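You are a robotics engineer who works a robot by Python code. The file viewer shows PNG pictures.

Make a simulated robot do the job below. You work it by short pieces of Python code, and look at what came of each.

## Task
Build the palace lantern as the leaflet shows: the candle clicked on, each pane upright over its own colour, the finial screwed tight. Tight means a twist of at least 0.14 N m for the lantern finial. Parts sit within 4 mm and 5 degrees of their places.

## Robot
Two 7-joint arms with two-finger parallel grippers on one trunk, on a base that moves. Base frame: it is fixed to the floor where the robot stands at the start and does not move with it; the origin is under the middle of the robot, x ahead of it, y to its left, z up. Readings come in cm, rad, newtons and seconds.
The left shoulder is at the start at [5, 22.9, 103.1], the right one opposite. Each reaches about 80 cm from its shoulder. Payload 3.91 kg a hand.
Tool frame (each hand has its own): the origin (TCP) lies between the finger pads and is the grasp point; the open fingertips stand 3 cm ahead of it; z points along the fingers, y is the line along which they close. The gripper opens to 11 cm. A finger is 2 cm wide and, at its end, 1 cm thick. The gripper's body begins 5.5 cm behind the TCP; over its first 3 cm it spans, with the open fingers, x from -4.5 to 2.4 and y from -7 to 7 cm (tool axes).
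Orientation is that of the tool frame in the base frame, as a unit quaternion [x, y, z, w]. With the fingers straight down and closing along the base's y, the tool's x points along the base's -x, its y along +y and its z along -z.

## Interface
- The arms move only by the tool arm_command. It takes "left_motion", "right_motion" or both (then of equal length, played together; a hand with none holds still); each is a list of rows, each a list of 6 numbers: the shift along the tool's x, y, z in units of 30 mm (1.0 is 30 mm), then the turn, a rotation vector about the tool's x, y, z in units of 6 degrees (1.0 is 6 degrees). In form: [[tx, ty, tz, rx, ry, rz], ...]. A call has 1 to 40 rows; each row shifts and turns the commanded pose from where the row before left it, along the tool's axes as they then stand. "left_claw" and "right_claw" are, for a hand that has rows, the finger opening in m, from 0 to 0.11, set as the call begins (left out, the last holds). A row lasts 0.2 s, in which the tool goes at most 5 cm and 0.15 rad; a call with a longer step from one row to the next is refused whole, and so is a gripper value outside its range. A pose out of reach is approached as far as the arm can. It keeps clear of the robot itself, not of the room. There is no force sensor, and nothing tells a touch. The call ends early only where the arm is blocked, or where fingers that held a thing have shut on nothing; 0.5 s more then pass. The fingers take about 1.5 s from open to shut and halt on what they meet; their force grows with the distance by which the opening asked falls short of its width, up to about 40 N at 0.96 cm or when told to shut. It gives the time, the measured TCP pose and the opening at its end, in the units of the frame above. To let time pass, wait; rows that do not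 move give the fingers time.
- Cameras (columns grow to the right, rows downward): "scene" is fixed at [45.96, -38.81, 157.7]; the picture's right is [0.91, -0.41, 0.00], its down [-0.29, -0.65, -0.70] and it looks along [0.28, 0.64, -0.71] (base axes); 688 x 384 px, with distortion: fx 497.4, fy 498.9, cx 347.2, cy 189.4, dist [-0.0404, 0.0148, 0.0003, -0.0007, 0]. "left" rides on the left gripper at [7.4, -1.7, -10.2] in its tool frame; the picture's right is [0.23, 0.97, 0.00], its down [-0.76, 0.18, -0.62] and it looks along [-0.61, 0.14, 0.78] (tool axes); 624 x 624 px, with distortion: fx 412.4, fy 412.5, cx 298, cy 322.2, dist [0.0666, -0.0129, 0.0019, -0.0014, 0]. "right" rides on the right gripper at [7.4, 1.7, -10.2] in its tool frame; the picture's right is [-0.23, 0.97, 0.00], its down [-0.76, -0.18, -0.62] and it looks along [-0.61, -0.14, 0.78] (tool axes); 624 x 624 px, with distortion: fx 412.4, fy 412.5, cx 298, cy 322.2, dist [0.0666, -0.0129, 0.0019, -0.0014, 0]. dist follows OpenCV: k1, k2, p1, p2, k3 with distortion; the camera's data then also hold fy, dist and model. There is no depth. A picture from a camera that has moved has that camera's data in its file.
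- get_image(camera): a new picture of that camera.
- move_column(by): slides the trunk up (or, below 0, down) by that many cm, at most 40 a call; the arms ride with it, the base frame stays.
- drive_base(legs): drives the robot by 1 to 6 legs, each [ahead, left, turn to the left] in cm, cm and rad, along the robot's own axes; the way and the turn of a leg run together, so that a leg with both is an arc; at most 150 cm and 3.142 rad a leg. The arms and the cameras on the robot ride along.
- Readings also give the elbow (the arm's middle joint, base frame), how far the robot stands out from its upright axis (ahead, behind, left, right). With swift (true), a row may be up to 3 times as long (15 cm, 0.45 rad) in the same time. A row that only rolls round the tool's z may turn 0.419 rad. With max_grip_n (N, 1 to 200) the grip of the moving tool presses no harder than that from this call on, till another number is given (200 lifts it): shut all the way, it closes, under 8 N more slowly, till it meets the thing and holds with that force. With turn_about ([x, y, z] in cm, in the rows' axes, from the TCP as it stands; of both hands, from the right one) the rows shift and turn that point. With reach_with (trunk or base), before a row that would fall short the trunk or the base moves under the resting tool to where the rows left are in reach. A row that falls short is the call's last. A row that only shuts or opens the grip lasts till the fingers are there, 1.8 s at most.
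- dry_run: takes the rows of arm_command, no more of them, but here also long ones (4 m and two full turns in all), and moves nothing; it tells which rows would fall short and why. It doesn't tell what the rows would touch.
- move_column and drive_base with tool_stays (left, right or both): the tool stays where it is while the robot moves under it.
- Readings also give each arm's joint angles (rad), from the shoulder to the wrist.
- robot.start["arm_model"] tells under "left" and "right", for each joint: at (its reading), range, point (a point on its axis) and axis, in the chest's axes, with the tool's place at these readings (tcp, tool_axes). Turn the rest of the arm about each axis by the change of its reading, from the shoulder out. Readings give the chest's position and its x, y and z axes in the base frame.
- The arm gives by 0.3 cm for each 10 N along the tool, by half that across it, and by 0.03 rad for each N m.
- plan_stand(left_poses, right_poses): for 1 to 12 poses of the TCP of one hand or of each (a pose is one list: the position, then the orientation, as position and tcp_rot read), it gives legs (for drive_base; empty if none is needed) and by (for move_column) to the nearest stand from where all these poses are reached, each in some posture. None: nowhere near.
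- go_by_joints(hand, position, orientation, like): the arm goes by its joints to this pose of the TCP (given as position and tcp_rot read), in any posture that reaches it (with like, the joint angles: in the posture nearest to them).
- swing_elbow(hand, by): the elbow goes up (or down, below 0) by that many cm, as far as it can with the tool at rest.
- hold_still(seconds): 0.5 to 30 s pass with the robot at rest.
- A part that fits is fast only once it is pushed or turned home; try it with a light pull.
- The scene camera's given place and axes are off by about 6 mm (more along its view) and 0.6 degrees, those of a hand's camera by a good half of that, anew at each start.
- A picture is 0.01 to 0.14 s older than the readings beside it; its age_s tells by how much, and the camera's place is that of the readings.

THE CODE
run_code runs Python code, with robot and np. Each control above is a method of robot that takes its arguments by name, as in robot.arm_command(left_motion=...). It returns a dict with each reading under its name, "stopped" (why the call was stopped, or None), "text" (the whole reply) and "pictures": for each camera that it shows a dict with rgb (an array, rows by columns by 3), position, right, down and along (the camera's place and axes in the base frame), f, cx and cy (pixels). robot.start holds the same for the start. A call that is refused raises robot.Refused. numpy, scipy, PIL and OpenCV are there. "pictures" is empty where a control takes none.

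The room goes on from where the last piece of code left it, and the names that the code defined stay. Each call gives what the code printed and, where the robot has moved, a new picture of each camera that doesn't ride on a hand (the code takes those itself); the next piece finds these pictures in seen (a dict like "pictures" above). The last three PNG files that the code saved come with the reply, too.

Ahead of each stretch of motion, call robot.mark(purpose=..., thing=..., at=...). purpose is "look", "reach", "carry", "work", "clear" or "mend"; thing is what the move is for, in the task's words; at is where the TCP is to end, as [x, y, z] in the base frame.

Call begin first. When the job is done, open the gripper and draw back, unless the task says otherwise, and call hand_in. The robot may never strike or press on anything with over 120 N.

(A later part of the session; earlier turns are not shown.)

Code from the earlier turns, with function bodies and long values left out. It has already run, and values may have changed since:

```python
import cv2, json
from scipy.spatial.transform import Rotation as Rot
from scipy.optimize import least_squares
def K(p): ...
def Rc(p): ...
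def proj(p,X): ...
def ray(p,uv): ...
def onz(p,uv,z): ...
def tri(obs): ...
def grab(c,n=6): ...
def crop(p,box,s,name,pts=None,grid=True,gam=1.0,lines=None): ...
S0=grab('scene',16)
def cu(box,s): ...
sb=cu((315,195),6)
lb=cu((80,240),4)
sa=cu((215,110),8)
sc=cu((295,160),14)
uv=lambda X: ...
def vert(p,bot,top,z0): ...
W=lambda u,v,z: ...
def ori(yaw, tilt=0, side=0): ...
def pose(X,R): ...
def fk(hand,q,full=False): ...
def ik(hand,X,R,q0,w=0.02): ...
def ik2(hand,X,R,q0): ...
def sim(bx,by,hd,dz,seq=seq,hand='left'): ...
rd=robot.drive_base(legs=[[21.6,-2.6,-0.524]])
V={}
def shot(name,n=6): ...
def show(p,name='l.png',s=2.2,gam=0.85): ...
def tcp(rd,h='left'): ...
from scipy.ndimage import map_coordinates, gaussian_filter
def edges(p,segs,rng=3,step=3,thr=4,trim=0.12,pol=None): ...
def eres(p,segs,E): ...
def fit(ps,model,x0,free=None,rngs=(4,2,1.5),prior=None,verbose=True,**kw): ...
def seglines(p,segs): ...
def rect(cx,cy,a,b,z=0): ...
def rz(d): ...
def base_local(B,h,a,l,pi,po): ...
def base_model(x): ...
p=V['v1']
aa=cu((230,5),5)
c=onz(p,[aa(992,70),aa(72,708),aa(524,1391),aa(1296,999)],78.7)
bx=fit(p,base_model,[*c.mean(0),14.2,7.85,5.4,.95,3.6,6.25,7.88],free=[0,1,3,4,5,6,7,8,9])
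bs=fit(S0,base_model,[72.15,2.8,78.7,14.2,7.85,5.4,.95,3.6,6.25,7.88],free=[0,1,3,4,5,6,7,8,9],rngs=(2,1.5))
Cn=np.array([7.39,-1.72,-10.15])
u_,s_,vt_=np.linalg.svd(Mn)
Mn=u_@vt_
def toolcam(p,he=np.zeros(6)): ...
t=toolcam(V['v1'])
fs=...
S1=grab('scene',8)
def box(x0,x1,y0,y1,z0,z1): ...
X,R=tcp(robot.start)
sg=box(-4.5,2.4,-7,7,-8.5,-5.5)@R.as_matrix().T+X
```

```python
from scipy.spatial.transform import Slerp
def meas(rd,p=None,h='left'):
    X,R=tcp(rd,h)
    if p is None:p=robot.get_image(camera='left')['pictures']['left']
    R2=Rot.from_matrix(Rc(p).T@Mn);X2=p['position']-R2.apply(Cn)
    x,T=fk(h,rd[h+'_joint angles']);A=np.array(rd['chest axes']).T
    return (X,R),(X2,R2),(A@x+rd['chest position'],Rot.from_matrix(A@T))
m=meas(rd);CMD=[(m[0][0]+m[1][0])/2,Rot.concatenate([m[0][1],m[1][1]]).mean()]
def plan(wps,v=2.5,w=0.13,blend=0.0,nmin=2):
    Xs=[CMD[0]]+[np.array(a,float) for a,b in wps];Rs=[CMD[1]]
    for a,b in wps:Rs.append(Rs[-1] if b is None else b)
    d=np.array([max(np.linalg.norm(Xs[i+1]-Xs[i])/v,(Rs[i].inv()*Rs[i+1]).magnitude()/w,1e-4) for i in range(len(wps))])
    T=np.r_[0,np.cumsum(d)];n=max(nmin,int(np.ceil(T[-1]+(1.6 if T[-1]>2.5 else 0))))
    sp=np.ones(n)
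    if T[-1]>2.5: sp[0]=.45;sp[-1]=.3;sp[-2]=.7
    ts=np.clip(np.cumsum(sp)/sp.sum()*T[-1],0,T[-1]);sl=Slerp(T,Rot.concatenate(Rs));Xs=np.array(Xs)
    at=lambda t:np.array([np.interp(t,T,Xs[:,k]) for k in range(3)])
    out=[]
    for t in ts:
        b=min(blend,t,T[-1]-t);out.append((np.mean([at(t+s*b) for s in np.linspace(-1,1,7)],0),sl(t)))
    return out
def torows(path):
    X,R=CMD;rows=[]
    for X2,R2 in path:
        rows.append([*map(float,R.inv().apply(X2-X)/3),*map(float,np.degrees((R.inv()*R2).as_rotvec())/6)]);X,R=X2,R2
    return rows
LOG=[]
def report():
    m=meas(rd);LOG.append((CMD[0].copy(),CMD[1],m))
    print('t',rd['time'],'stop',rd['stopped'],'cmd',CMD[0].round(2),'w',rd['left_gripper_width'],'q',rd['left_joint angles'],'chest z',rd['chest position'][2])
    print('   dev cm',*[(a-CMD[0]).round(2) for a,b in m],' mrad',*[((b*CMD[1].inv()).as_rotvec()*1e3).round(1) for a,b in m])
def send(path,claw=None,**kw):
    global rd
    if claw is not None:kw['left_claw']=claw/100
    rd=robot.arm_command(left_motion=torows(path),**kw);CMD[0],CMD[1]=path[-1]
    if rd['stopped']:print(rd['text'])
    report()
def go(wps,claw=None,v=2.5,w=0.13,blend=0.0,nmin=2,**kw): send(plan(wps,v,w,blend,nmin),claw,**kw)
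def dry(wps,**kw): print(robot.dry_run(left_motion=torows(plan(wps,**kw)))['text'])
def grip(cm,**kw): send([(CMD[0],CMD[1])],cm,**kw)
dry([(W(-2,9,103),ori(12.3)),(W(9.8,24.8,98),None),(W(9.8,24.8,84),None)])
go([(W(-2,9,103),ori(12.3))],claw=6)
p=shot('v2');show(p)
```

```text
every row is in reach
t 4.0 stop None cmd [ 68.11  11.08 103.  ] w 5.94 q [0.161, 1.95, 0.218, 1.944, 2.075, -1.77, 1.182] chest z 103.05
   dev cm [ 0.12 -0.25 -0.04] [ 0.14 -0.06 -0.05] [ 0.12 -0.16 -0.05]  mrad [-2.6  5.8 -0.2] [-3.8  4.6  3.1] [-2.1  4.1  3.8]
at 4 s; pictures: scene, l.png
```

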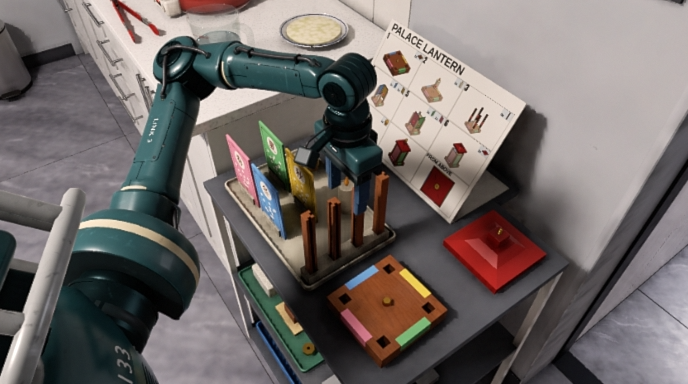

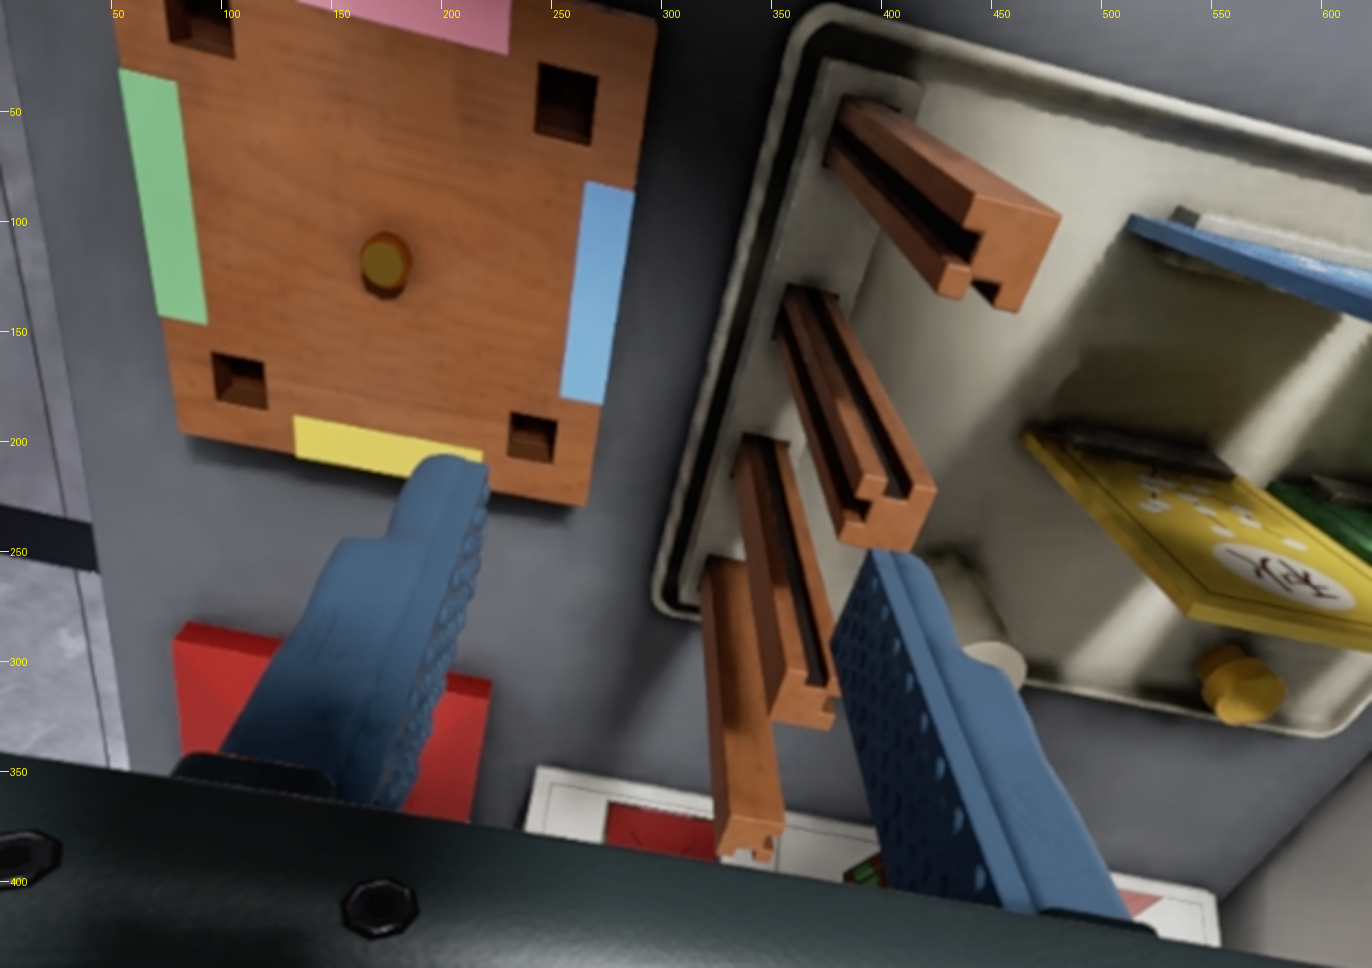

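```python
go([(W(9.8,24.8,98.5),ori(12.3))])
p=shot('v3');show(p)
bx2=fit(V['v2'],base_model,bx,free=[0,1,2,3],rngs=(6,3,1.5))
```

```text
t 7.0 stop None cmd [75.89 29.2  98.5 ] w 5.94 q [0.548, 1.934, -0.454, 1.51, 1.873, -1.71, 0.527] chest z 103.08
   dev cm [ 0.04 -0.05 -0.1 ] [ 0.05 -0.01 -0.1 ] [ 0.07 -0.02 -0.09]  mrad [ 1.8  2.2 -0.2] [0.4 3.6 2.9] [1.2 1.7 1. ]
fit [72.163  2.664 78.559 14.762  7.873  5.415  0.917  3.562  6.289  7.939] n 473 med 0.11
at 7 s; pictures: scene, l.png
```

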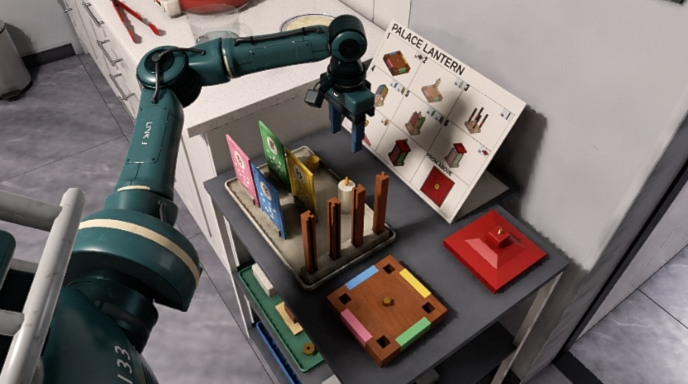

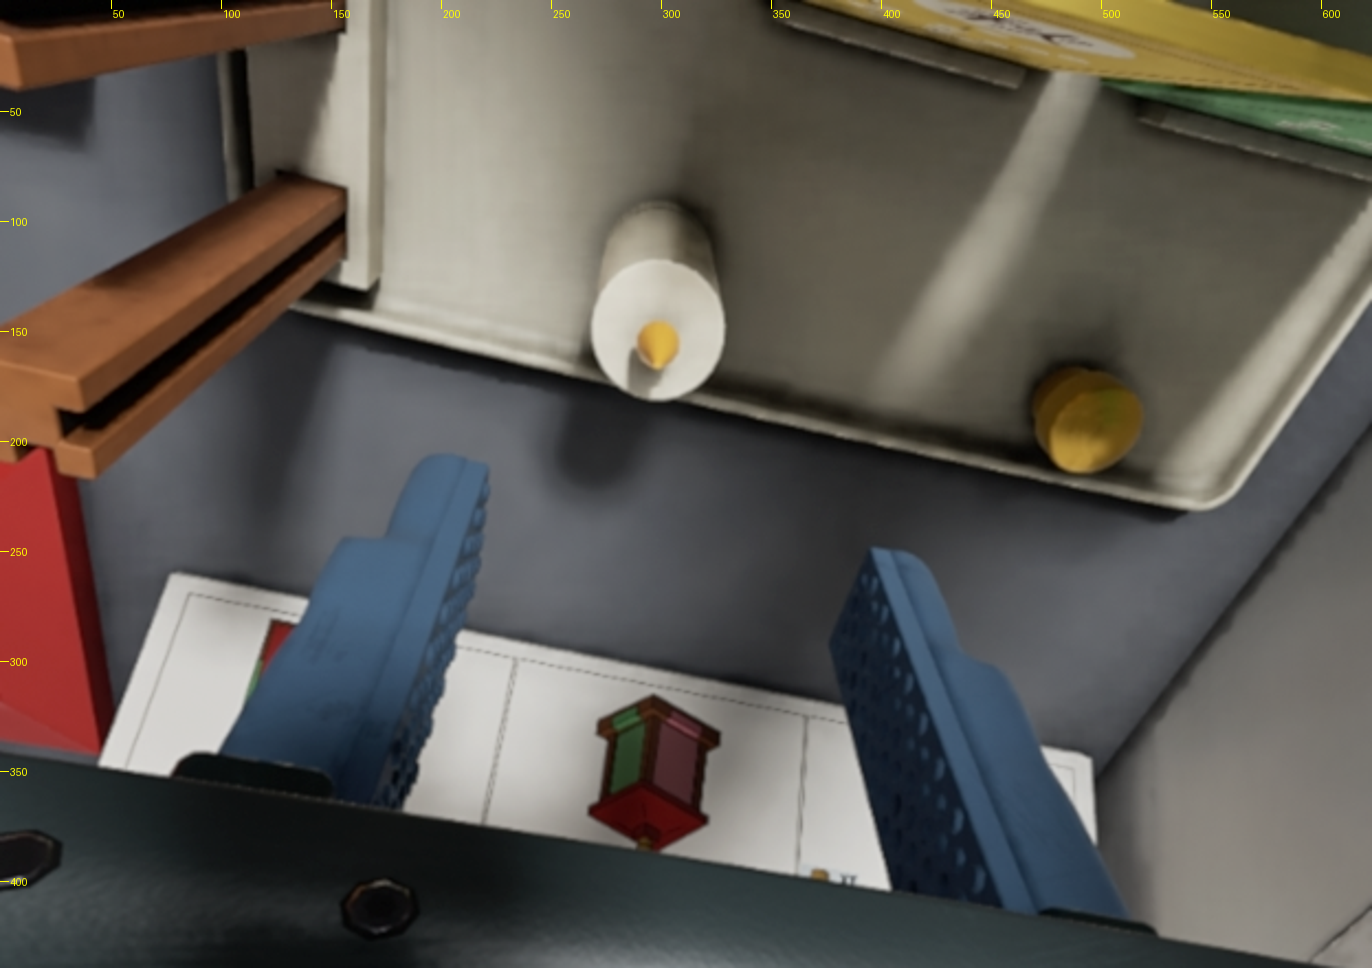

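```python
def proj(p,X):
    X=np.atleast_2d(np.array(X,float)); M=p['M'] if 'M' in p else Rc(p); c=(X-p['position'])@M.T
    x=c[:,0]/c[:,2];y=c[:,1]/c[:,2];k1,k2,p1,p2,_=p['dist'];r2=np.minimum(x*x+y*y,2.5);f=1+k1*r2+k2*r2*r2
    return np.c_[(x*f+2*p1*x*y+p2*(r2+2*x*x))*p['f']+p['cx'],(y*f+p1*(r2+2*y*y)+2*p2*x*y)*p['fy']+p['cy']]
HE=np.zeros(6)
def prep(p):
    if 'g' not in p: p['g']=np.stack([gaussian_filter(p['rgb'][...,i].astype(float),0.5) for i in range(3)])
    if 'T' not in p:
        m=meas(p['rd'],p);p['T']=(np.average([a for a,b in m],0,weights=[1,1.5,1]),Rot.concatenate([b for a,b in m]).mean(weights=[1,1.5,1]).as_matrix())
    return p
def camat(p,X,R,he=None):
    he=HE if he is None else he
    q=dict(p);M=Mn@cv2.Rodrigues(np.array(he[3:]))[0].T@R.T;q['position']=X+R@(Cn+he[:3]);q['right'],q['down'],q['along']=M;q['M']=M;return q
def toolcam(p,he=None):
    q=camat(prep(p),np.zeros(3),np.eye(3),he);q.pop('mask',None);return q
def wcam(p,he=None,d=None):
    X,R=prep(p)['T']
    if d is None:d=p.get('d',np.zeros(6))
    return camat(p,X+d[:3],cv2.Rodrigues(np.array(d[3:]))[0]@R,he)
def setmask(p,extra=[]):
    t=toolcam(p);m=np.zeros((624,624),np.uint8);w=p['rd']['left_gripper_width']/2
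    cv2.fillPoly(m,[np.int32([[0,337],[624,434],[624,624],[0,624]])],1)
    for s in(-1,1):
        for b in (box(-1.1,1.1,s*(w-.05),s*(w+1.2),-5,3.1),box(-1.1,1.1,s*w,s*(w+1.9),-5.5,.9),box(-1.3,1.3,s*w,s*(w+2),-5.5,-3.5)):
            cv2.fillConvexPoly(m,cv2.convexHull(proj(t,b.reshape(-1,3)).astype(np.int32)),1)
    for b in extra: cv2.fillConvexPoly(m,cv2.convexHull(proj(t,np.reshape(b,(-1,3))).astype(np.int32)),1)
    p['mask']=cv2.dilate(m,np.ones((9,9),np.uint8))>0
def finger_model(f,w):
    wx,dy,zt,tp=f;out=[]
    for s in(-1,1):
        y=s*(w/2+dy)
        out+=[([wx,y,zt],[wx+tp*6.5,y,zt-6.5])]
        if s>0 or w>9: out+=[([wx,y,zt],[-wx,y,zt])]
        if s>0: out+=[([-wx,y,zt],[-wx-tp*4.5,y,zt-4.5])]
    return np.array(out,float)
# first guess of the mounting from the fingertip corners
fa=cu((0,170),7);fb=cu((425,245),7)
ob=np.array([fa(1005,163),fa(1009,535),fb(257,124),fb(94,414)]);Xf=np.array([[1,-5.55,3],[-1,-5.55,3],[1,5.55,3],[-1,5.55,3]])
s=least_squares(lambda h:np.r_[(proj(toolcam(V['v1'],h),Xf)-ob).ravel()/.7,h[:3]/.3,h[3:]/.004],np.zeros(6));HE=s.x;print(HE,s.fun[:8])
for p in V.values():setmask(p)
def post_outline(s,g,d):
    # grooves on +x and +y
    c=np.array([[-s,-s],[s,-s],[s,-g],[s-d,-g],[s-d,g],[s,g],[s,s],[g,s],[g,s-d],[-g,s-d],[-g,s],[-s,s]]);c=np.c_[c,np.zeros(12)]
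    return np.array([(c[i],c[(i+1)%12]) for i in range(12)])
crop(V['v2'],(360,30,490,260),6,'a.png',gam=.7)
crop(V['v3'],(250,80,530,225),5,'b.png',gam=.7)
l2=cu((0,0),2.2)
print(tri([(wcam(V['v2']),l2(783,822)),(wcam(V['v3']),l2(78,379))]))
print(tri([(wcam(V['v2']),l2(785,283)),(wcam(V['v1']),l2(1173,118))]))
print(tri([(wcam(V['v2']),l2(536,766)),(wcam(V['v3']),l2(169,572))]))
```

```text
[-0.281 -0.148  0.112  0.    -0.002  0.001] [ 0.287 -1.001  0.216  1.152  0.461 -1.644 -1.16   1.763]
(array([78.14 , 19.655, 93.336]), [array([-0.1,  0.1]), array([ 0.1, -0.2])])
(array([67.325, 15.262, 78.097]), [array([ 0.4, -0.4]), array([-0.3,  0.7])])
(array([95.332, 16.054, 75.274]), [array([-0.1,  0.2]), array([ 0.2, -0.3])])
at 7 s; pictures: a.png, b.png
```

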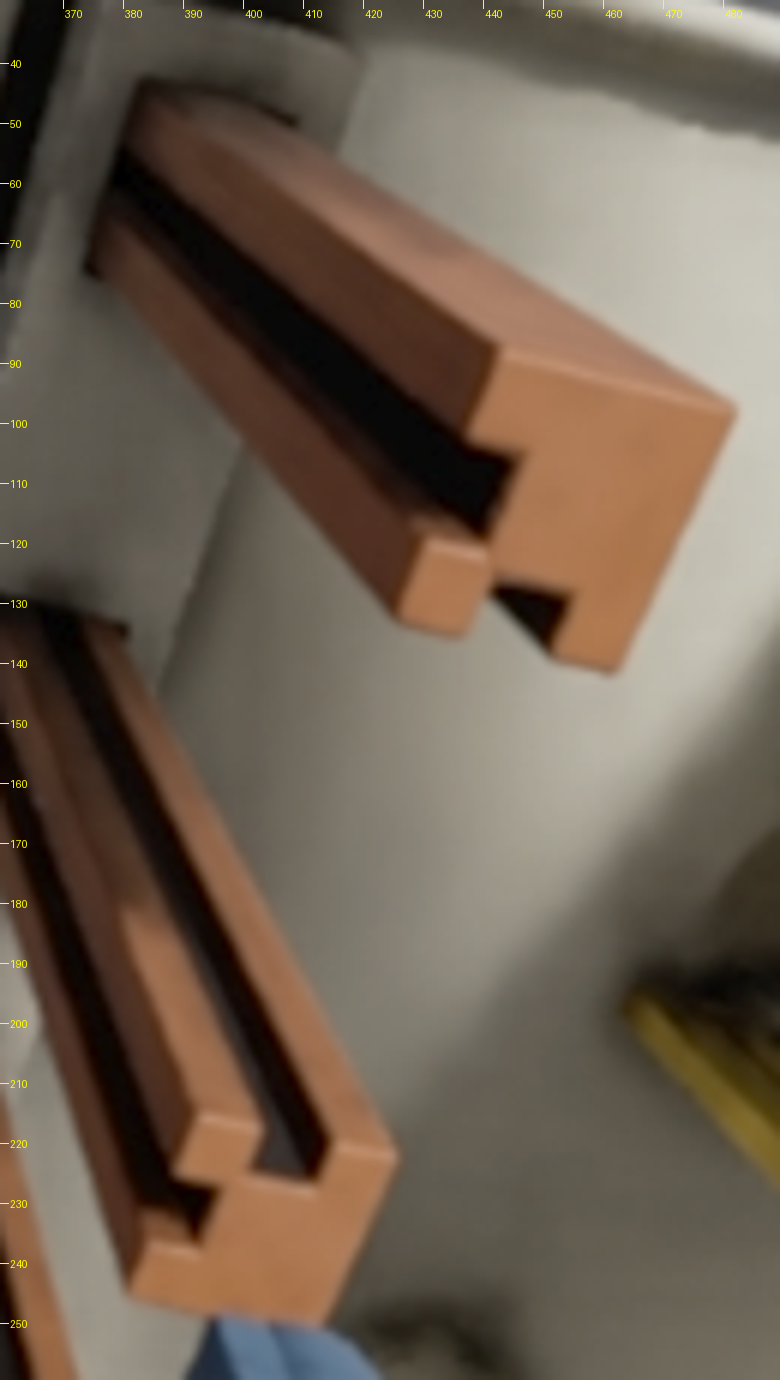

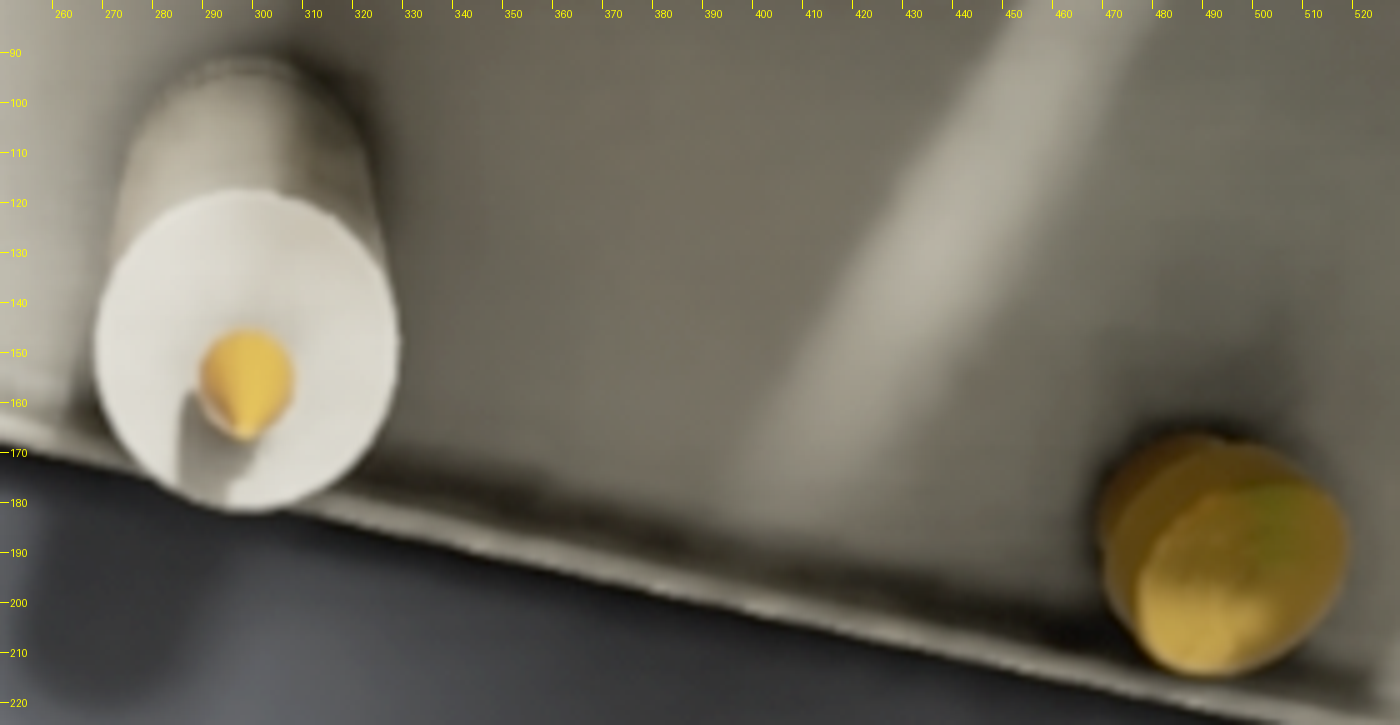

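```python
def circ(c,r,a0=0,a1=360,n=24):
    a=np.radians(np.linspace(a0,a1,n+1));P=np.c_[np.cos(a)*r,np.sin(a)*r,0*a]+c;return np.stack([P[:-1],P[1:]],1)
def tiltm(a,b): return cv2.Rodrigues(np.array([a,b,0.]))[0]
def post_model(x,dim,k,cam=None,L=13):
    # x: top centre xyz, yaw, tilt x, tilt y ; k quarter turns
    R=tiltm(x[4],x[5])@rz(x[3]+90*k);s=dim[0];S=list(post_outline(*dim))
    if cam is not None:
        for cx,cy in cam:S.append(np.array([[cx*s,cy*s,0],[cx*s,cy*s,-L]])@rz(-90*k).T)
    return np.array(S)@R.T+x[:3]
p2=wcam(V['v2']);a2=cu((360,30),6);b3=cu((250,80),5)
G={'he':HE.copy(),'base':np.r_[bx2],'pd':np.array([.85,.32,.45]),'fing':np.array([1,.05,3,0])}
G['base'][:4]=fit([wcam(V['v1']),wcam(V['v2'])],base_model,bx2+np.r_[.25,0,-.1,[0]*7],free=[0,1,2,3],rngs=(6,3,1.5))[:4]
for i,(a,b) in enumerate([(a2(502,346),a2(618,675)),(a2(200,1112),a2(320,1327)),(l2(789,668),l2(831,729)),(l2(728,814),l2(772,863))]):
    G['p%d'%(i+1)]=np.r_[onz(p2,[a,b],93.3).mean(0),12.5,0,0];print(G['p%d'%(i+1)])
PK={'p1':3,'p2':2,'p3':1,'p4':0}
G['candle']=np.r_[onz(wcam(V['v3']),b3(247,355),83.2)[0],1.75]
for v in V:G['d'+v]=np.zeros(6)
pm=lambda n,c,L=13:(lambda G:post_model(G[n],G['pd'],PK[n],c,L))
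bm=lambda G:base_model(G['base'])
OBS=[('v1',bm,'w'),('v2',bm,'w'),('v2',pm('p1',[(-1,1),(1,-1),(-1,-1)]),'w'),('v2',pm('p2',[(-1,1),(1,-1)]),'w'),('v2',pm('p3',[(-1,1)]),'w'),('v2',pm('p4',[(1,-1)]),'w'),('v3',pm('p4',[(-1,-1),(1,1)]),'w'),
 ('v3',lambda G:circ(G['candle'][:3],G['candle'][3]),'w'),('v2',lambda G:circ(G['candle'][:3],G['candle'][3]),'w')]
for v in ('v1','v2','v3'):OBS.append((v,(lambda w:lambda G:finger_model(G['fing'],w))(V[v]['rd']['left_gripper_width']),'t'))
def priors(G):
    r=[G['he'][:3]/.25,G['he'][3:]/.004,(G['fing']-[1,.05,3,0])/[.05,.08,.08,.01]]
    for k in G:
        if k[0]=='d':r+=[G[k][:3]/.04,G[k][3:]/.0012]
        if k in PK:r+=[G[k][4:]/.03,[(G[k][2]-np.mean([G[j][2] for j in PK]))/.01]]
    return np.concatenate(r)
def BA(OBS,keys,rngs=(4,2,1.5)):
    global HE
    idx=np.cumsum([0]+[len(G[k]) for k in keys])
    def un(z):
        g=dict(G)
        for i,k in enumerate(keys):g[k]=z[idx[i]:idx[i+1]]
        return g
    def cam(g,v,t): return toolcam(V[v],g['he']) if t=='t' else wcam(V[v],g['he'],g['d'+v])
    for rg in rngs:
        Es=[edges(cam(G,v,t),m(G),rg) for v,m,t in OBS]
        def f(z):
            g=un(z);r=np.concatenate([eres(cam(g,v,t),m(g),E) for (v,m,t),E in zip(OBS,Es)])
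            r=np.sign(r)*np.sqrt(np.log1p((r/.4)**2))*.4/.8
            return np.r_[r,priors(g)]
        s=least_squares(f,np.concatenate([G[k] for k in keys]),x_scale='jac',max_nfev=25);G.update({k:v.copy() for k,v in un(s.x).items()})
    sd=np.sqrt(np.diag(np.linalg.pinv(s.jac.T@s.jac)))
    for i,k in enumerate(keys):print(k,np.array2string(G[k],precision=4),'+-',np.array2string(sd[idx[i]:idx[i+1]],precision=4) if k[0]!='d' else '')
    print([(v,len(E),np.median(np.abs(eres(cam(G,v,t),m(G),E))).round(2).item()) for (v,m,t),E in zip(OBS,Es) if len(E)])
    HE=G['he'].copy()
    for v in V:
        if 'd'+v in G:V[v]['d']=G['d'+v]
BA(OBS,[k for k in G if k!='dv0'])
def overlay(v,name,box=(0,0,624,440),s=2.2,obs=None,gam=.75):
    L=[]
    for vv,m,t in (obs or OBS):
        if vv==v:L+=seglines(toolcam(V[v]) if t=='t' else wcam(V[v]),m(G))
    crop(V[v],box,s,name,gam=gam,lines=L)
overlay('v2','a.png',(190,20,500,400),3.5)
```

```text
fit [72.493  2.498 78.47  14.679  7.873  5.415  0.917  3.562  6.289  7.939] n 940 med 0.28
[62.745 15.441 93.3   12.5    0.     0.   ]
[68.209 16.681 93.3   12.5    0.     0.   ]
[73.716 17.943 93.3   12.5    0.     0.   ]
[79.247 19.145 93.3   12.5    0.     0.   ]
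he [-0.1686 -0.1583 -0.0535  0.0025 -0.0053 -0.0014] +- [0.0179 0.0115 0.0784 0.0007 0.0015 0.0009]
base [72.6567  2.3862 78.2278 14.7277  7.9888  5.4921  0.9333  3.6135  6.3844  8.0549] +- [0.1293 0.0402 0.3313 0.0714 0.0714 0.0494 0.0094 0.0333 0.0573 0.0718]
pd [0.8726 0.3045 0.4221] +- [0.0039 0.0072 0.009 ]
fing [0.9741 0.1197 3.0064 0.0003] +- [0.0063 0.0049 0.0762 0.0019]
p1 [62.6602 15.3243 93.713  13.1472  0.0021  0.0009] +- [0.0324 0.0339 0.1028 0.3227 0.0061 0.0021]
p2 [68.1014 16.567  93.7132 13.2046 -0.0029  0.0018] +- [0.0355 0.0337 0.1028 0.9604 0.0079 0.0057]
p3 [73.5706 17.8068 93.7127 12.7521  0.0127 -0.0151] +- [0.0485 0.0363 0.1028 1.5534 0.0171 0.0182]
p4 [78.9991 19.0408 93.7113 12.4516  0.0009 -0.0026] +- [0.0532 0.0338 0.1018 0.6286 0.002  0.0031]
candle [-255.3467 -129.6571 1332.8639  -86.2473] +- [ 44.9904  20.6537 170.8251  11.9965]
dv1 [ 0.0587 -0.0303 -0.0191 -0.0009 -0.0011 -0.0001] +- 
dv2 [-0.0211  0.0156  0.0233 -0.0002  0.0004 -0.0011] +- 
dv3 [-0.0376  0.0148 -0.0042  0.0004  0.0003 -0.0003] +- 
[('v1', 508, 0.09), ('v2', 448, 0.1), ('v2', 124, 0.08), ('v2', 95, 0.12), ('v2', 47, 0.08), ('v2', 62, 0.12), ('v3', 143, 0.17), ('v3', 72, 0.1), ('v2', 10, 0.49), ('v1', 169, 0.08), ('v2', 129, 0.11), ('v3', 134, 0.1)]
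at 7 s; pictures: a.png
```

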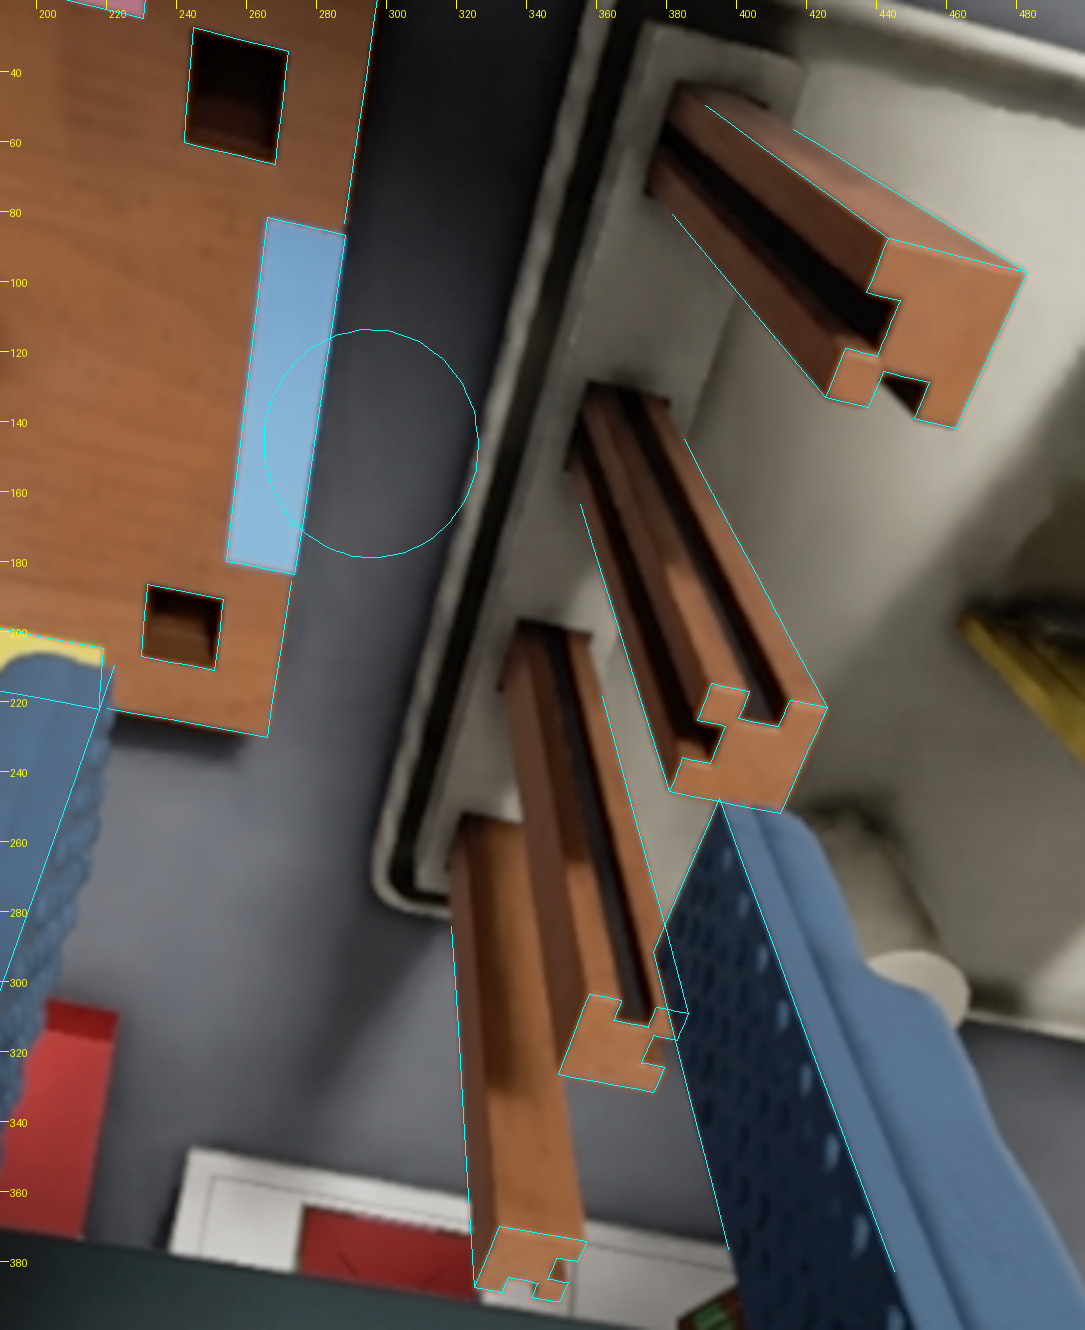

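```python
def scam(p,d):
    q=dict(p);M=Rc(p)@cv2.Rodrigues(np.array(d[3:]))[0].T;q['position']=p['position']+d[:3];q['right'],q['down'],q['along']=M;q['M']=M;return q
SC={'s0':S0}
def camof(g,v,t): return toolcam(V[v],g['he']) if t=='t' else (scam(SC[v],g['scene']) if t=='s' else wcam(V[v],g['he'],g['d'+v]))
PTS=[]  # (key, view, kind, pixel)
def priors(G):
    r=[G['he'][:3]/.25,G['he'][3:]/.004,(G['fing']-[1,.05,3,0])/[.05,.08,.08,.01],G['scene'][:3]/.6,G['scene'][3:]/.008]
    for k in G:
        if k[:2]=='dv':r+=[G[k][:3]/.04,G[k][3:]/.0012]
        if k in PK:r+=[G[k][4:]/.01,[(G[k][2]-np.mean([G[j][2] for j in PK]))/.01]]
    return np.concatenate(r)
def BA(OBS,keys,rngs=(4,2,1.5),quiet=()):
    global HE
    idx=np.cumsum([0]+[len(G[k]) for k in keys])
    def un(z):
        g=dict(G)
        for i,k in enumerate(keys):g[k]=z[idx[i]:idx[i+1]]
        return g
    for rg in rngs:
        Es=[edges(camof(G,v,t),m(G),rg if t!='s' else min(rg,2)) for v,m,t in OBS]
        def f(z):
            g=un(z);cs={}
            def cam(v,t):
                if (v,t) not in cs:cs[v,t]=camof(g,v,t)
                return cs[v,t]
            r=np.concatenate([eres(cam(v,t),m(g),E) for (v,m,t),E in zip(OBS,Es)])
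            r=np.sign(r)*np.sqrt(np.log1p((r/.4)**2))*.4/.8
            return np.concatenate([r,priors(g)]+[(proj(cam(v,t),g[k][:3])[0]-px)/.7 for k,v,t,px in PTS])
        s=least_squares(f,np.concatenate([G[k] for k in keys]),x_scale='jac',max_nfev=15);G.update({k:v.copy() for k,v in un(s.x).items()})
    sd=np.sqrt(np.diag(np.linalg.pinv(s.jac.T@s.jac)))
    for i,k in enumerate(keys):
        if k[0] not in quiet:print(k,np.array2string(G[k],precision=4),'+-',np.array2string(sd[idx[i]:idx[i+1]],precision=4) if k[0]!='d' else '')
    print([(v,len(E),np.median(np.abs(eres(camof(G,v,t),m(G),E))).round(2).item()) for (v,m,t),E in zip(OBS,Es) if len(E)])
    HE=G['he'].copy()
    for v in V:
        if 'd'+v in G:V[v]['d']=G['d'+v]
def overlay(v,name,box=(0,0,624,440),s=2.2,obs=None,gam=.75):
    L=[]
    for vv,m,t in (obs or OBS):
        if vv==v:L+=seglines(camof(G,v,t),m(G))
    crop(V[v] if v in V else SC[v],box,s,name,gam=gam,lines=L)
# scene start guess
Xs_=np.r_[base_model(G['base'])[:,0],[G[k][:3] for k in PK]];us_=np.r_[proj(S0,base_model(bs)[:,0]),[sc(175,778),sc(545,585),sc(895,398),sc(1225,222)]]
s=least_squares(lambda d:np.r_[(proj(scam(S0,d),Xs_)-us_).ravel()/.5,d[:3]/.6,d[3:]/.008],np.zeros(6));G['scene']=s.x;print(s.x,s.fun[-14:])
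G['candle']=np.r_[tri([(wcam(V['v3']),b3(247,355)),(scam(S0,s.x),sc(722,355))])[0],1.75];print(G['candle'])
def addpt(k,L):
    G[k]=tri([(camof(G,v,'s' if v in SC else 'w'),px) for v,px in L])[0]
    for v,px in L:PTS.append((k,v,'s' if v in SC else 'w',np.array(px)))
addpt('xleafR',[('v2',l2(536,766)),('v3',l2(169,572)),('s0',sb(812,177))])
addpt('xleafL',[('v2',l2(1216,890)),('v3',l2(1092,756)),('s0',sa(1011,120))])
addpt('xflame',[('v3',b3(245,436)),('s0',sc(725,240))])
addpt('xblue',[('v2',l2(1134,213)),('v0',lb(626,302)),('s0',sa(558,1040))])
OBS=[o for i,o in enumerate(OBS) if i!=8]
OBS+=[('s0',bm,'s'),('s0',lambda G:circ(G['candle'][:3],G['candle'][3],90,270,8),'s')]+[('s0',pm(k,[(-1,1),(1,-1)]),'s') for k in PK]
BA(OBS,list(G),rngs=(2,1.5))
overlay('v3','a.png',(0,0,624,400),2.2)
```

```text
[ 0.008 -0.895  0.949 -0.005 -0.005  0.009] [-0.318 -0.412 -0.588 -0.521 -0.388 -0.137 -0.233  0.169  0.013 -1.492  1.582 -0.677 -0.674  1.106]
[76.033 29.02  83.124  1.75 ]
he [-0.1733 -0.1554 -0.0406  0.0025 -0.0048 -0.0011] +- [0.0166 0.0112 0.0778 0.0007 0.0013 0.0008]
base [72.6151  2.3987 78.3043 14.6872  7.9673  5.4766  0.9303  3.6038  6.3659  8.0333] +- [0.0536 0.0369 0.1355 0.0662 0.0238 0.0167 0.0051 0.0126 0.0192 0.024 ]
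pd [0.8727 0.3035 0.4196] +- [0.003  0.0069 0.0088]
fing [ 0.9754  0.1196  3.0225 -0.0001] +- [0.0062 0.0049 0.0757 0.0019]
p1 [62.6633 15.3292 93.699  13.0668  0.0013  0.0011] +- [0.0299 0.0316 0.0942 0.3182 0.0052 0.0019]
p2 [68.1036 16.567  93.6992 13.1459 -0.0007  0.0003] +- [0.0342 0.0319 0.0943 0.904  0.0057 0.0042]
p3 [73.5723 17.7976 93.6989 12.998  -0.0003 -0.0009] +- [0.0452 0.0348 0.0942 1.5297 0.0065 0.0067]
p4 [78.9917 19.0304 93.6973 12.4623  0.0005 -0.0019] +- [0.0476 0.0321 0.0933 0.6109 0.0019 0.0027]
candle [76.0566 29.0315 83.0055  1.8035] +- [0.058  0.0526 0.154  0.0112]
dv0 [-0.0016 -0.0032 -0.0012 -0.0001  0.0001 -0.0001] +- 
dv1 [ 0.0641 -0.0211 -0.0229 -0.0007 -0.0012 -0.0003] +- 
dv2 [-0.0184  0.0205  0.0175 -0.0002  0.0001 -0.0016] +- 
dv3 [-0.0441  0.0066  0.0023  0.0003  0.0007  0.0001] +- 
scene [-0.0106 -0.6295  0.9778 -0.0072 -0.0049  0.0075] +- [0.204  0.2283 0.2419 0.0025 0.0021 0.0017]
xleafR [95.3507 16.0248 75.4582] +- [0.156  0.0651 0.1935]
xleafL [86.8429 57.5399 75.1997] +- [0.3171 0.5888 0.5426]
xflame [76.134  29.0501 85.5171] +- [0.0978 0.0759 0.2851]
xblue [60.5227 25.9304 75.6962] +- [0.0578 0.0788 0.1588]
[('v1', 508, 0.1), ('v2', 448, 0.1), ('v2', 124, 0.09), ('v2', 94, 0.12), ('v2', 48, 0.08), ('v2', 62, 0.14), ('v3', 143, 0.16), ('v3', 72, 0.1), ('v1', 169, 0.1), ('v2', 129, 0.11), ('v3', 134, 0.1), ('s0', 218, 0.08), ('s0', 24, 0.1), ('s0', 60, 0.15), ('s0', 54, 0.11), ('s0', 43, 0.18), ('s0', 60, 0.13)]
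at 7 s; pictures: a.png
```

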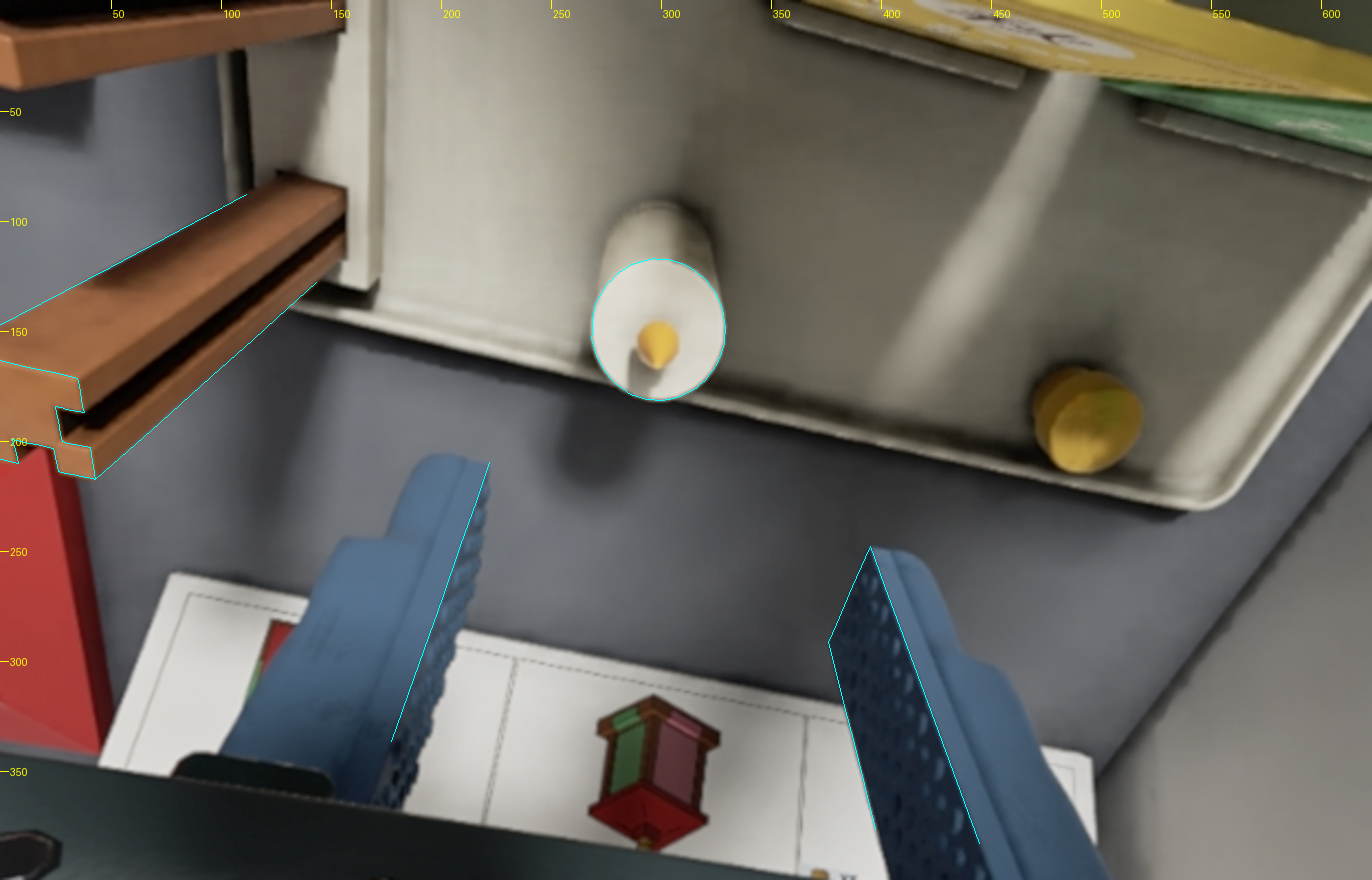

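```python
robot.mark(purpose='reach',thing='candle',at=[76.0,29.05,83.3])
go([([76.0,29.06,83.35],ori(12.6))],v=2.5)
p=shot('v4');show(p)
```

```text
t 8.9 stop None cmd [76.   29.06 83.35] w 5.94 q [0.586, 1.866, -0.885, 1.621, 1.812, -1.292, 0.557] chest z 103.08
   dev cm [ 0.07 -0.12 -0.19] [ 0.05 -0.11 -0.09] [ 0.05 -0.15 -0.18]  mrad [ 1.8  2.2 -5.4] [ 0.2  4.6 -4. ] [ 0.4  3.3 -4.9]
at 9 s; pictures: scene, l.png
```

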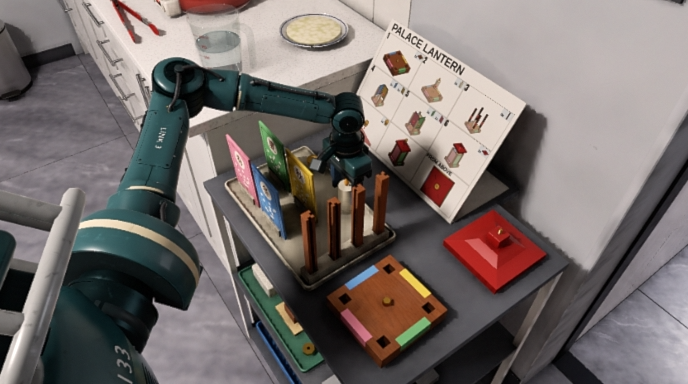

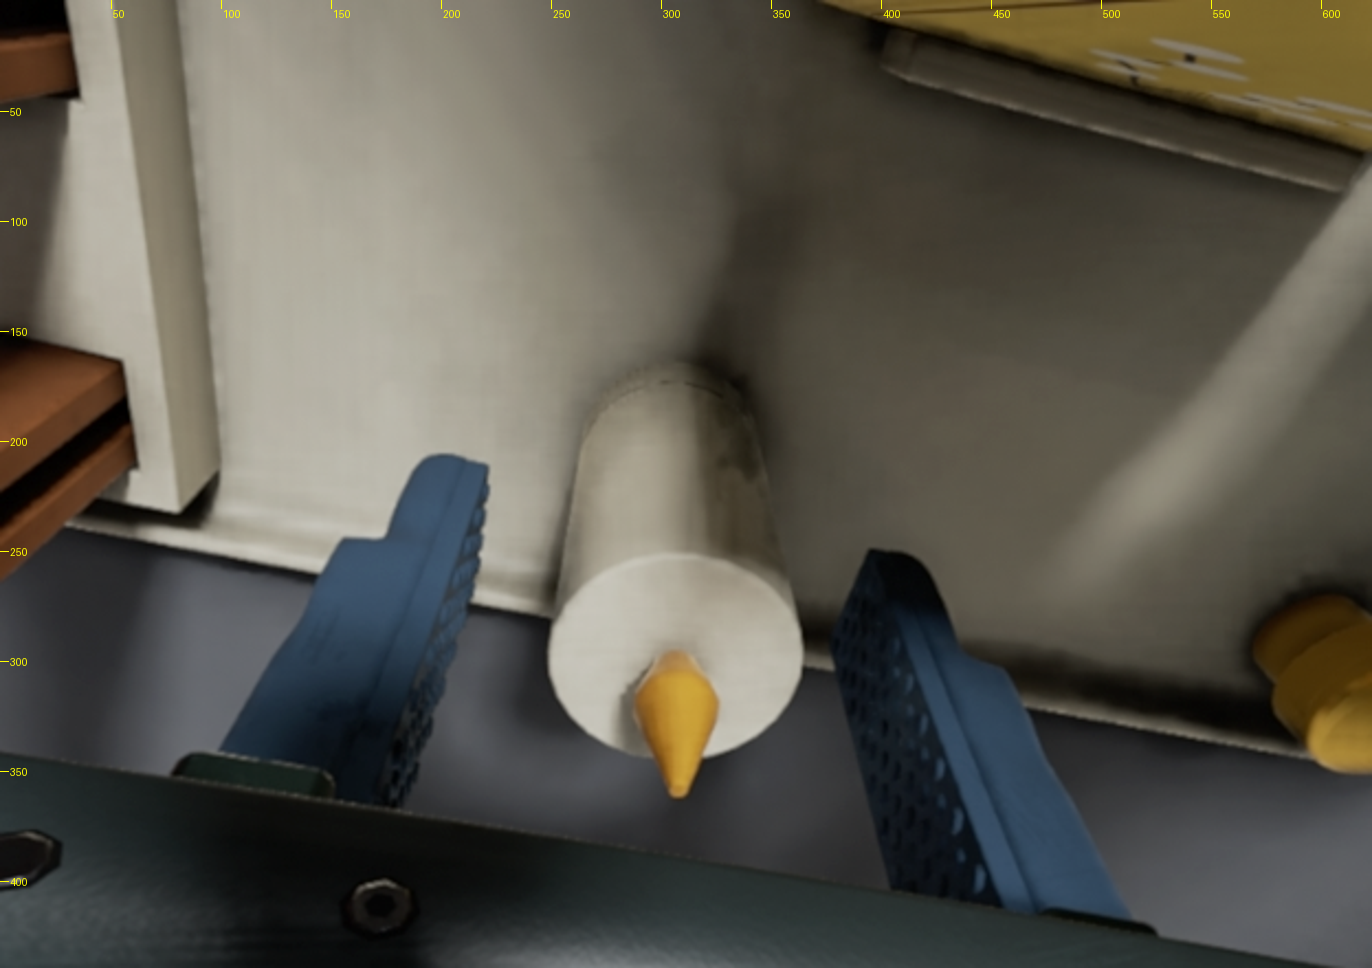

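```python
grip(0,max_grip_n=40)
p=shot('v5')
robot.mark(purpose='carry',thing='candle',at=[72.6,2.4,85.8])
B=G['base']
if 3.0<rd['left_gripper_width']<3.8:
    go([([76.0,29.06,105],None),([73.6,10,104],ori(14.6)),([B[0],B[1],96],None),([B[0],B[1],88.5],None)],v=3.5,blend=1.2)
    p=shot('v6');show(p)
```

```text
t 9.7 stop None cmd [76.   29.06 83.35] w 3.48 q [0.585, 1.866, -0.885, 1.621, 1.81, -1.29, 0.565] chest z 103.08
   dev cm [ 0.08 -0.12 -0.19] [ 0.01 -0.16 -0.11] [ 0.09 -0.12 -0.21]  mrad [1.8 2.2 2.5] [0.8 2.6 2.1] [2.  1.6 2.5]
time: 10.8
left_position: [76.02, 29.03, 93.96]
left_tcp_rot: [-0.111, 0.994, 0.001, -0.001]
left_gripper_width: 0.0
left_joint angles: [0.609, 1.915, -0.616, 1.566, 1.85, -1.595, 0.55]
left_elbow: [47.01, 36.68, 111.77]
right_position: [52.4, -34.01, 101.56]
right_tcp_rot: [0.26, 0.966, 0.0, 0.0]
right_gripper_width: 10.99
right_joint angles: [1.969, 0.428, -1.506, 1.686, -1.18, 1.751, -1.836]
right_elbow: [29.96, -53.25, 114.29]
left joints allow a turn about the tool's z of: [3.491, -2.967]
trunk travel left (down, up): [-25.2, 25.1]
robot x, y, heading: [19.67, -8.54, -0.53]
stands out: [45.7, 29.5, 66.1, 39.8]
chest position: [19.88, -8.07, 103.08]
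chest axes: [[0.8641, -0.5033, 0.0001], [0.5033, 0.8641, 0.0001], [-0.0001, -0.0001, 1.0]]
stopped in row 4 (left hand): the held thing left the tool; the commanded pose is now the measured one
t 10.8 stop stopped in row 4 (left hand): the held thing left the tool; the commanded pose is now the measured one cmd [72.62  2.4  88.5 ] w 0.0 q [0.609, 1.915, -0.616, 1.566, 1.85, -1.595, 0.55] chest z 103.08
   dev cm [ 3.4  26.63  5.46] [ 3.46 26.51  5.58] [ 3.5  26.62  5.43]  mrad [  1.7   2.2 -32.4] [  0.7   3.8 -32.7] [  1.7   1.3 -31.4]
at 11 s; pictures: scene, l.png
```

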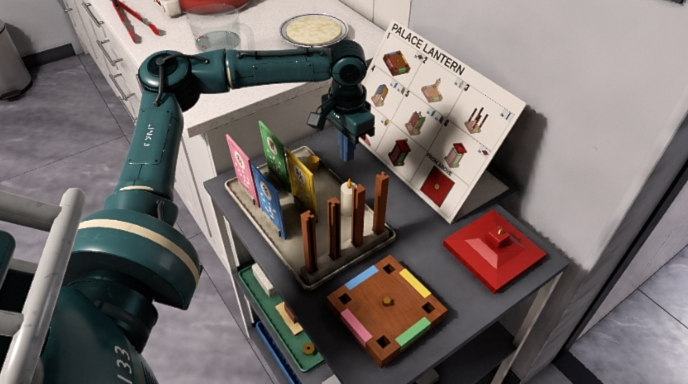

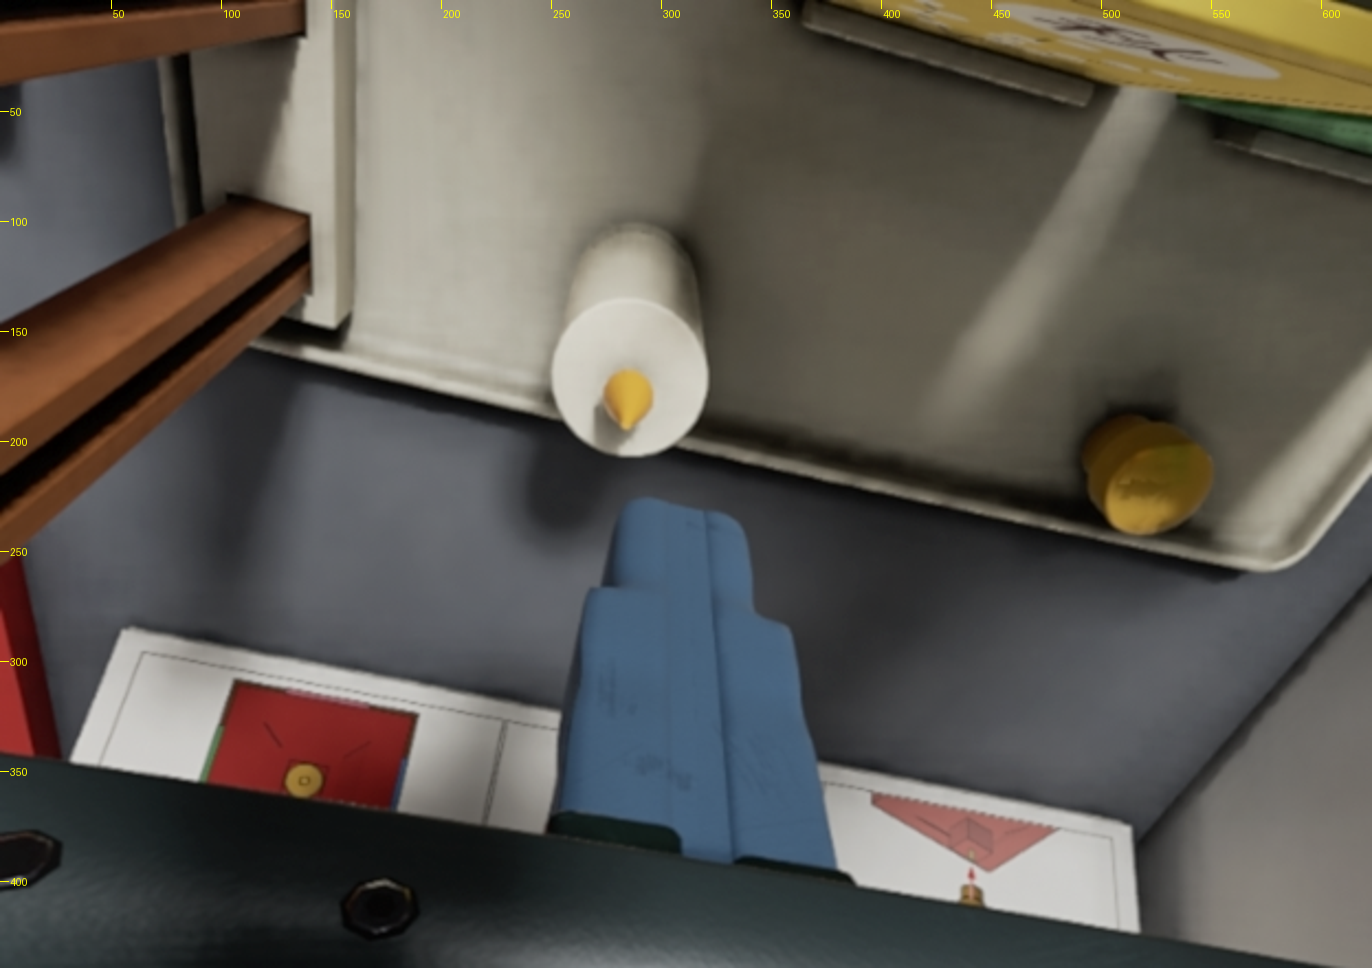

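```python
def resync():
    m=meas(rd);CMD[0]=np.mean([a for a,b in m],0);CMD[1]=Rot.concatenate([b for a,b in m]).mean()
resync()
def send(path,claw=None,**kw):
    global rd
    if claw is not None:kw['left_claw']=claw/100
    rd=robot.arm_command(left_motion=torows(path),**kw);CMD[0],CMD[1]=path[-1]
    if rd['stopped']:
        print(rd['text']);resync();raise RuntimeError(rd['stopped'])
    report()
for v in('v4','v5','v6'):setmask(V[v]);G['d'+v]=np.zeros(6)
cm=lambda x:circ(x[:3],x[3])
c4=fit(toolcam(V['v4']),cm,[0,0,.2,1.8],free=[0,1,2],rngs=(8,3,1.5))
c5=fit(toolcam(V['v5']),cm,[0,0,.2,1.8],free=[0,1,2],rngs=(8,3,1.5))
c6=fit(wcam(V['v6']),cm,[*onz(wcam(V['v6']),l2(630,377),83)[0],1.8],free=[0,1,2],rngs=(5,3,1.5))
fit([wcam(V['v3']),wcam(V['v4'])],cm,G['candle'],rngs=(5,3,1.5))
t=toolcam(V['v5']);crop(t,(180,140,440,400),5,'a.png',gam=.8,lines=seglines(t,np.r_[cm(c5),cm(c5+[0,0,7.3,0])]))
t=toolcam(V['v4']);crop(t,(180,140,440,400),5,'b.png',gam=.8,lines=seglines(t,np.r_[cm(c4),cm(c4+[0,0,7.3,0])]))
```

```text
fit [-0.081  0.063  0.184  1.8  ] n 94 med 0.12
fit [-0.068 -0.018  0.182  1.8  ] n 85 med 0.18
fit [76.291 28.13  83.075  1.8  ] n 71 med 0.13
fit [76.043 28.981 83.141  1.779] n 162 med 0.23
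at 11 s; pictures: a.png, b.png
```

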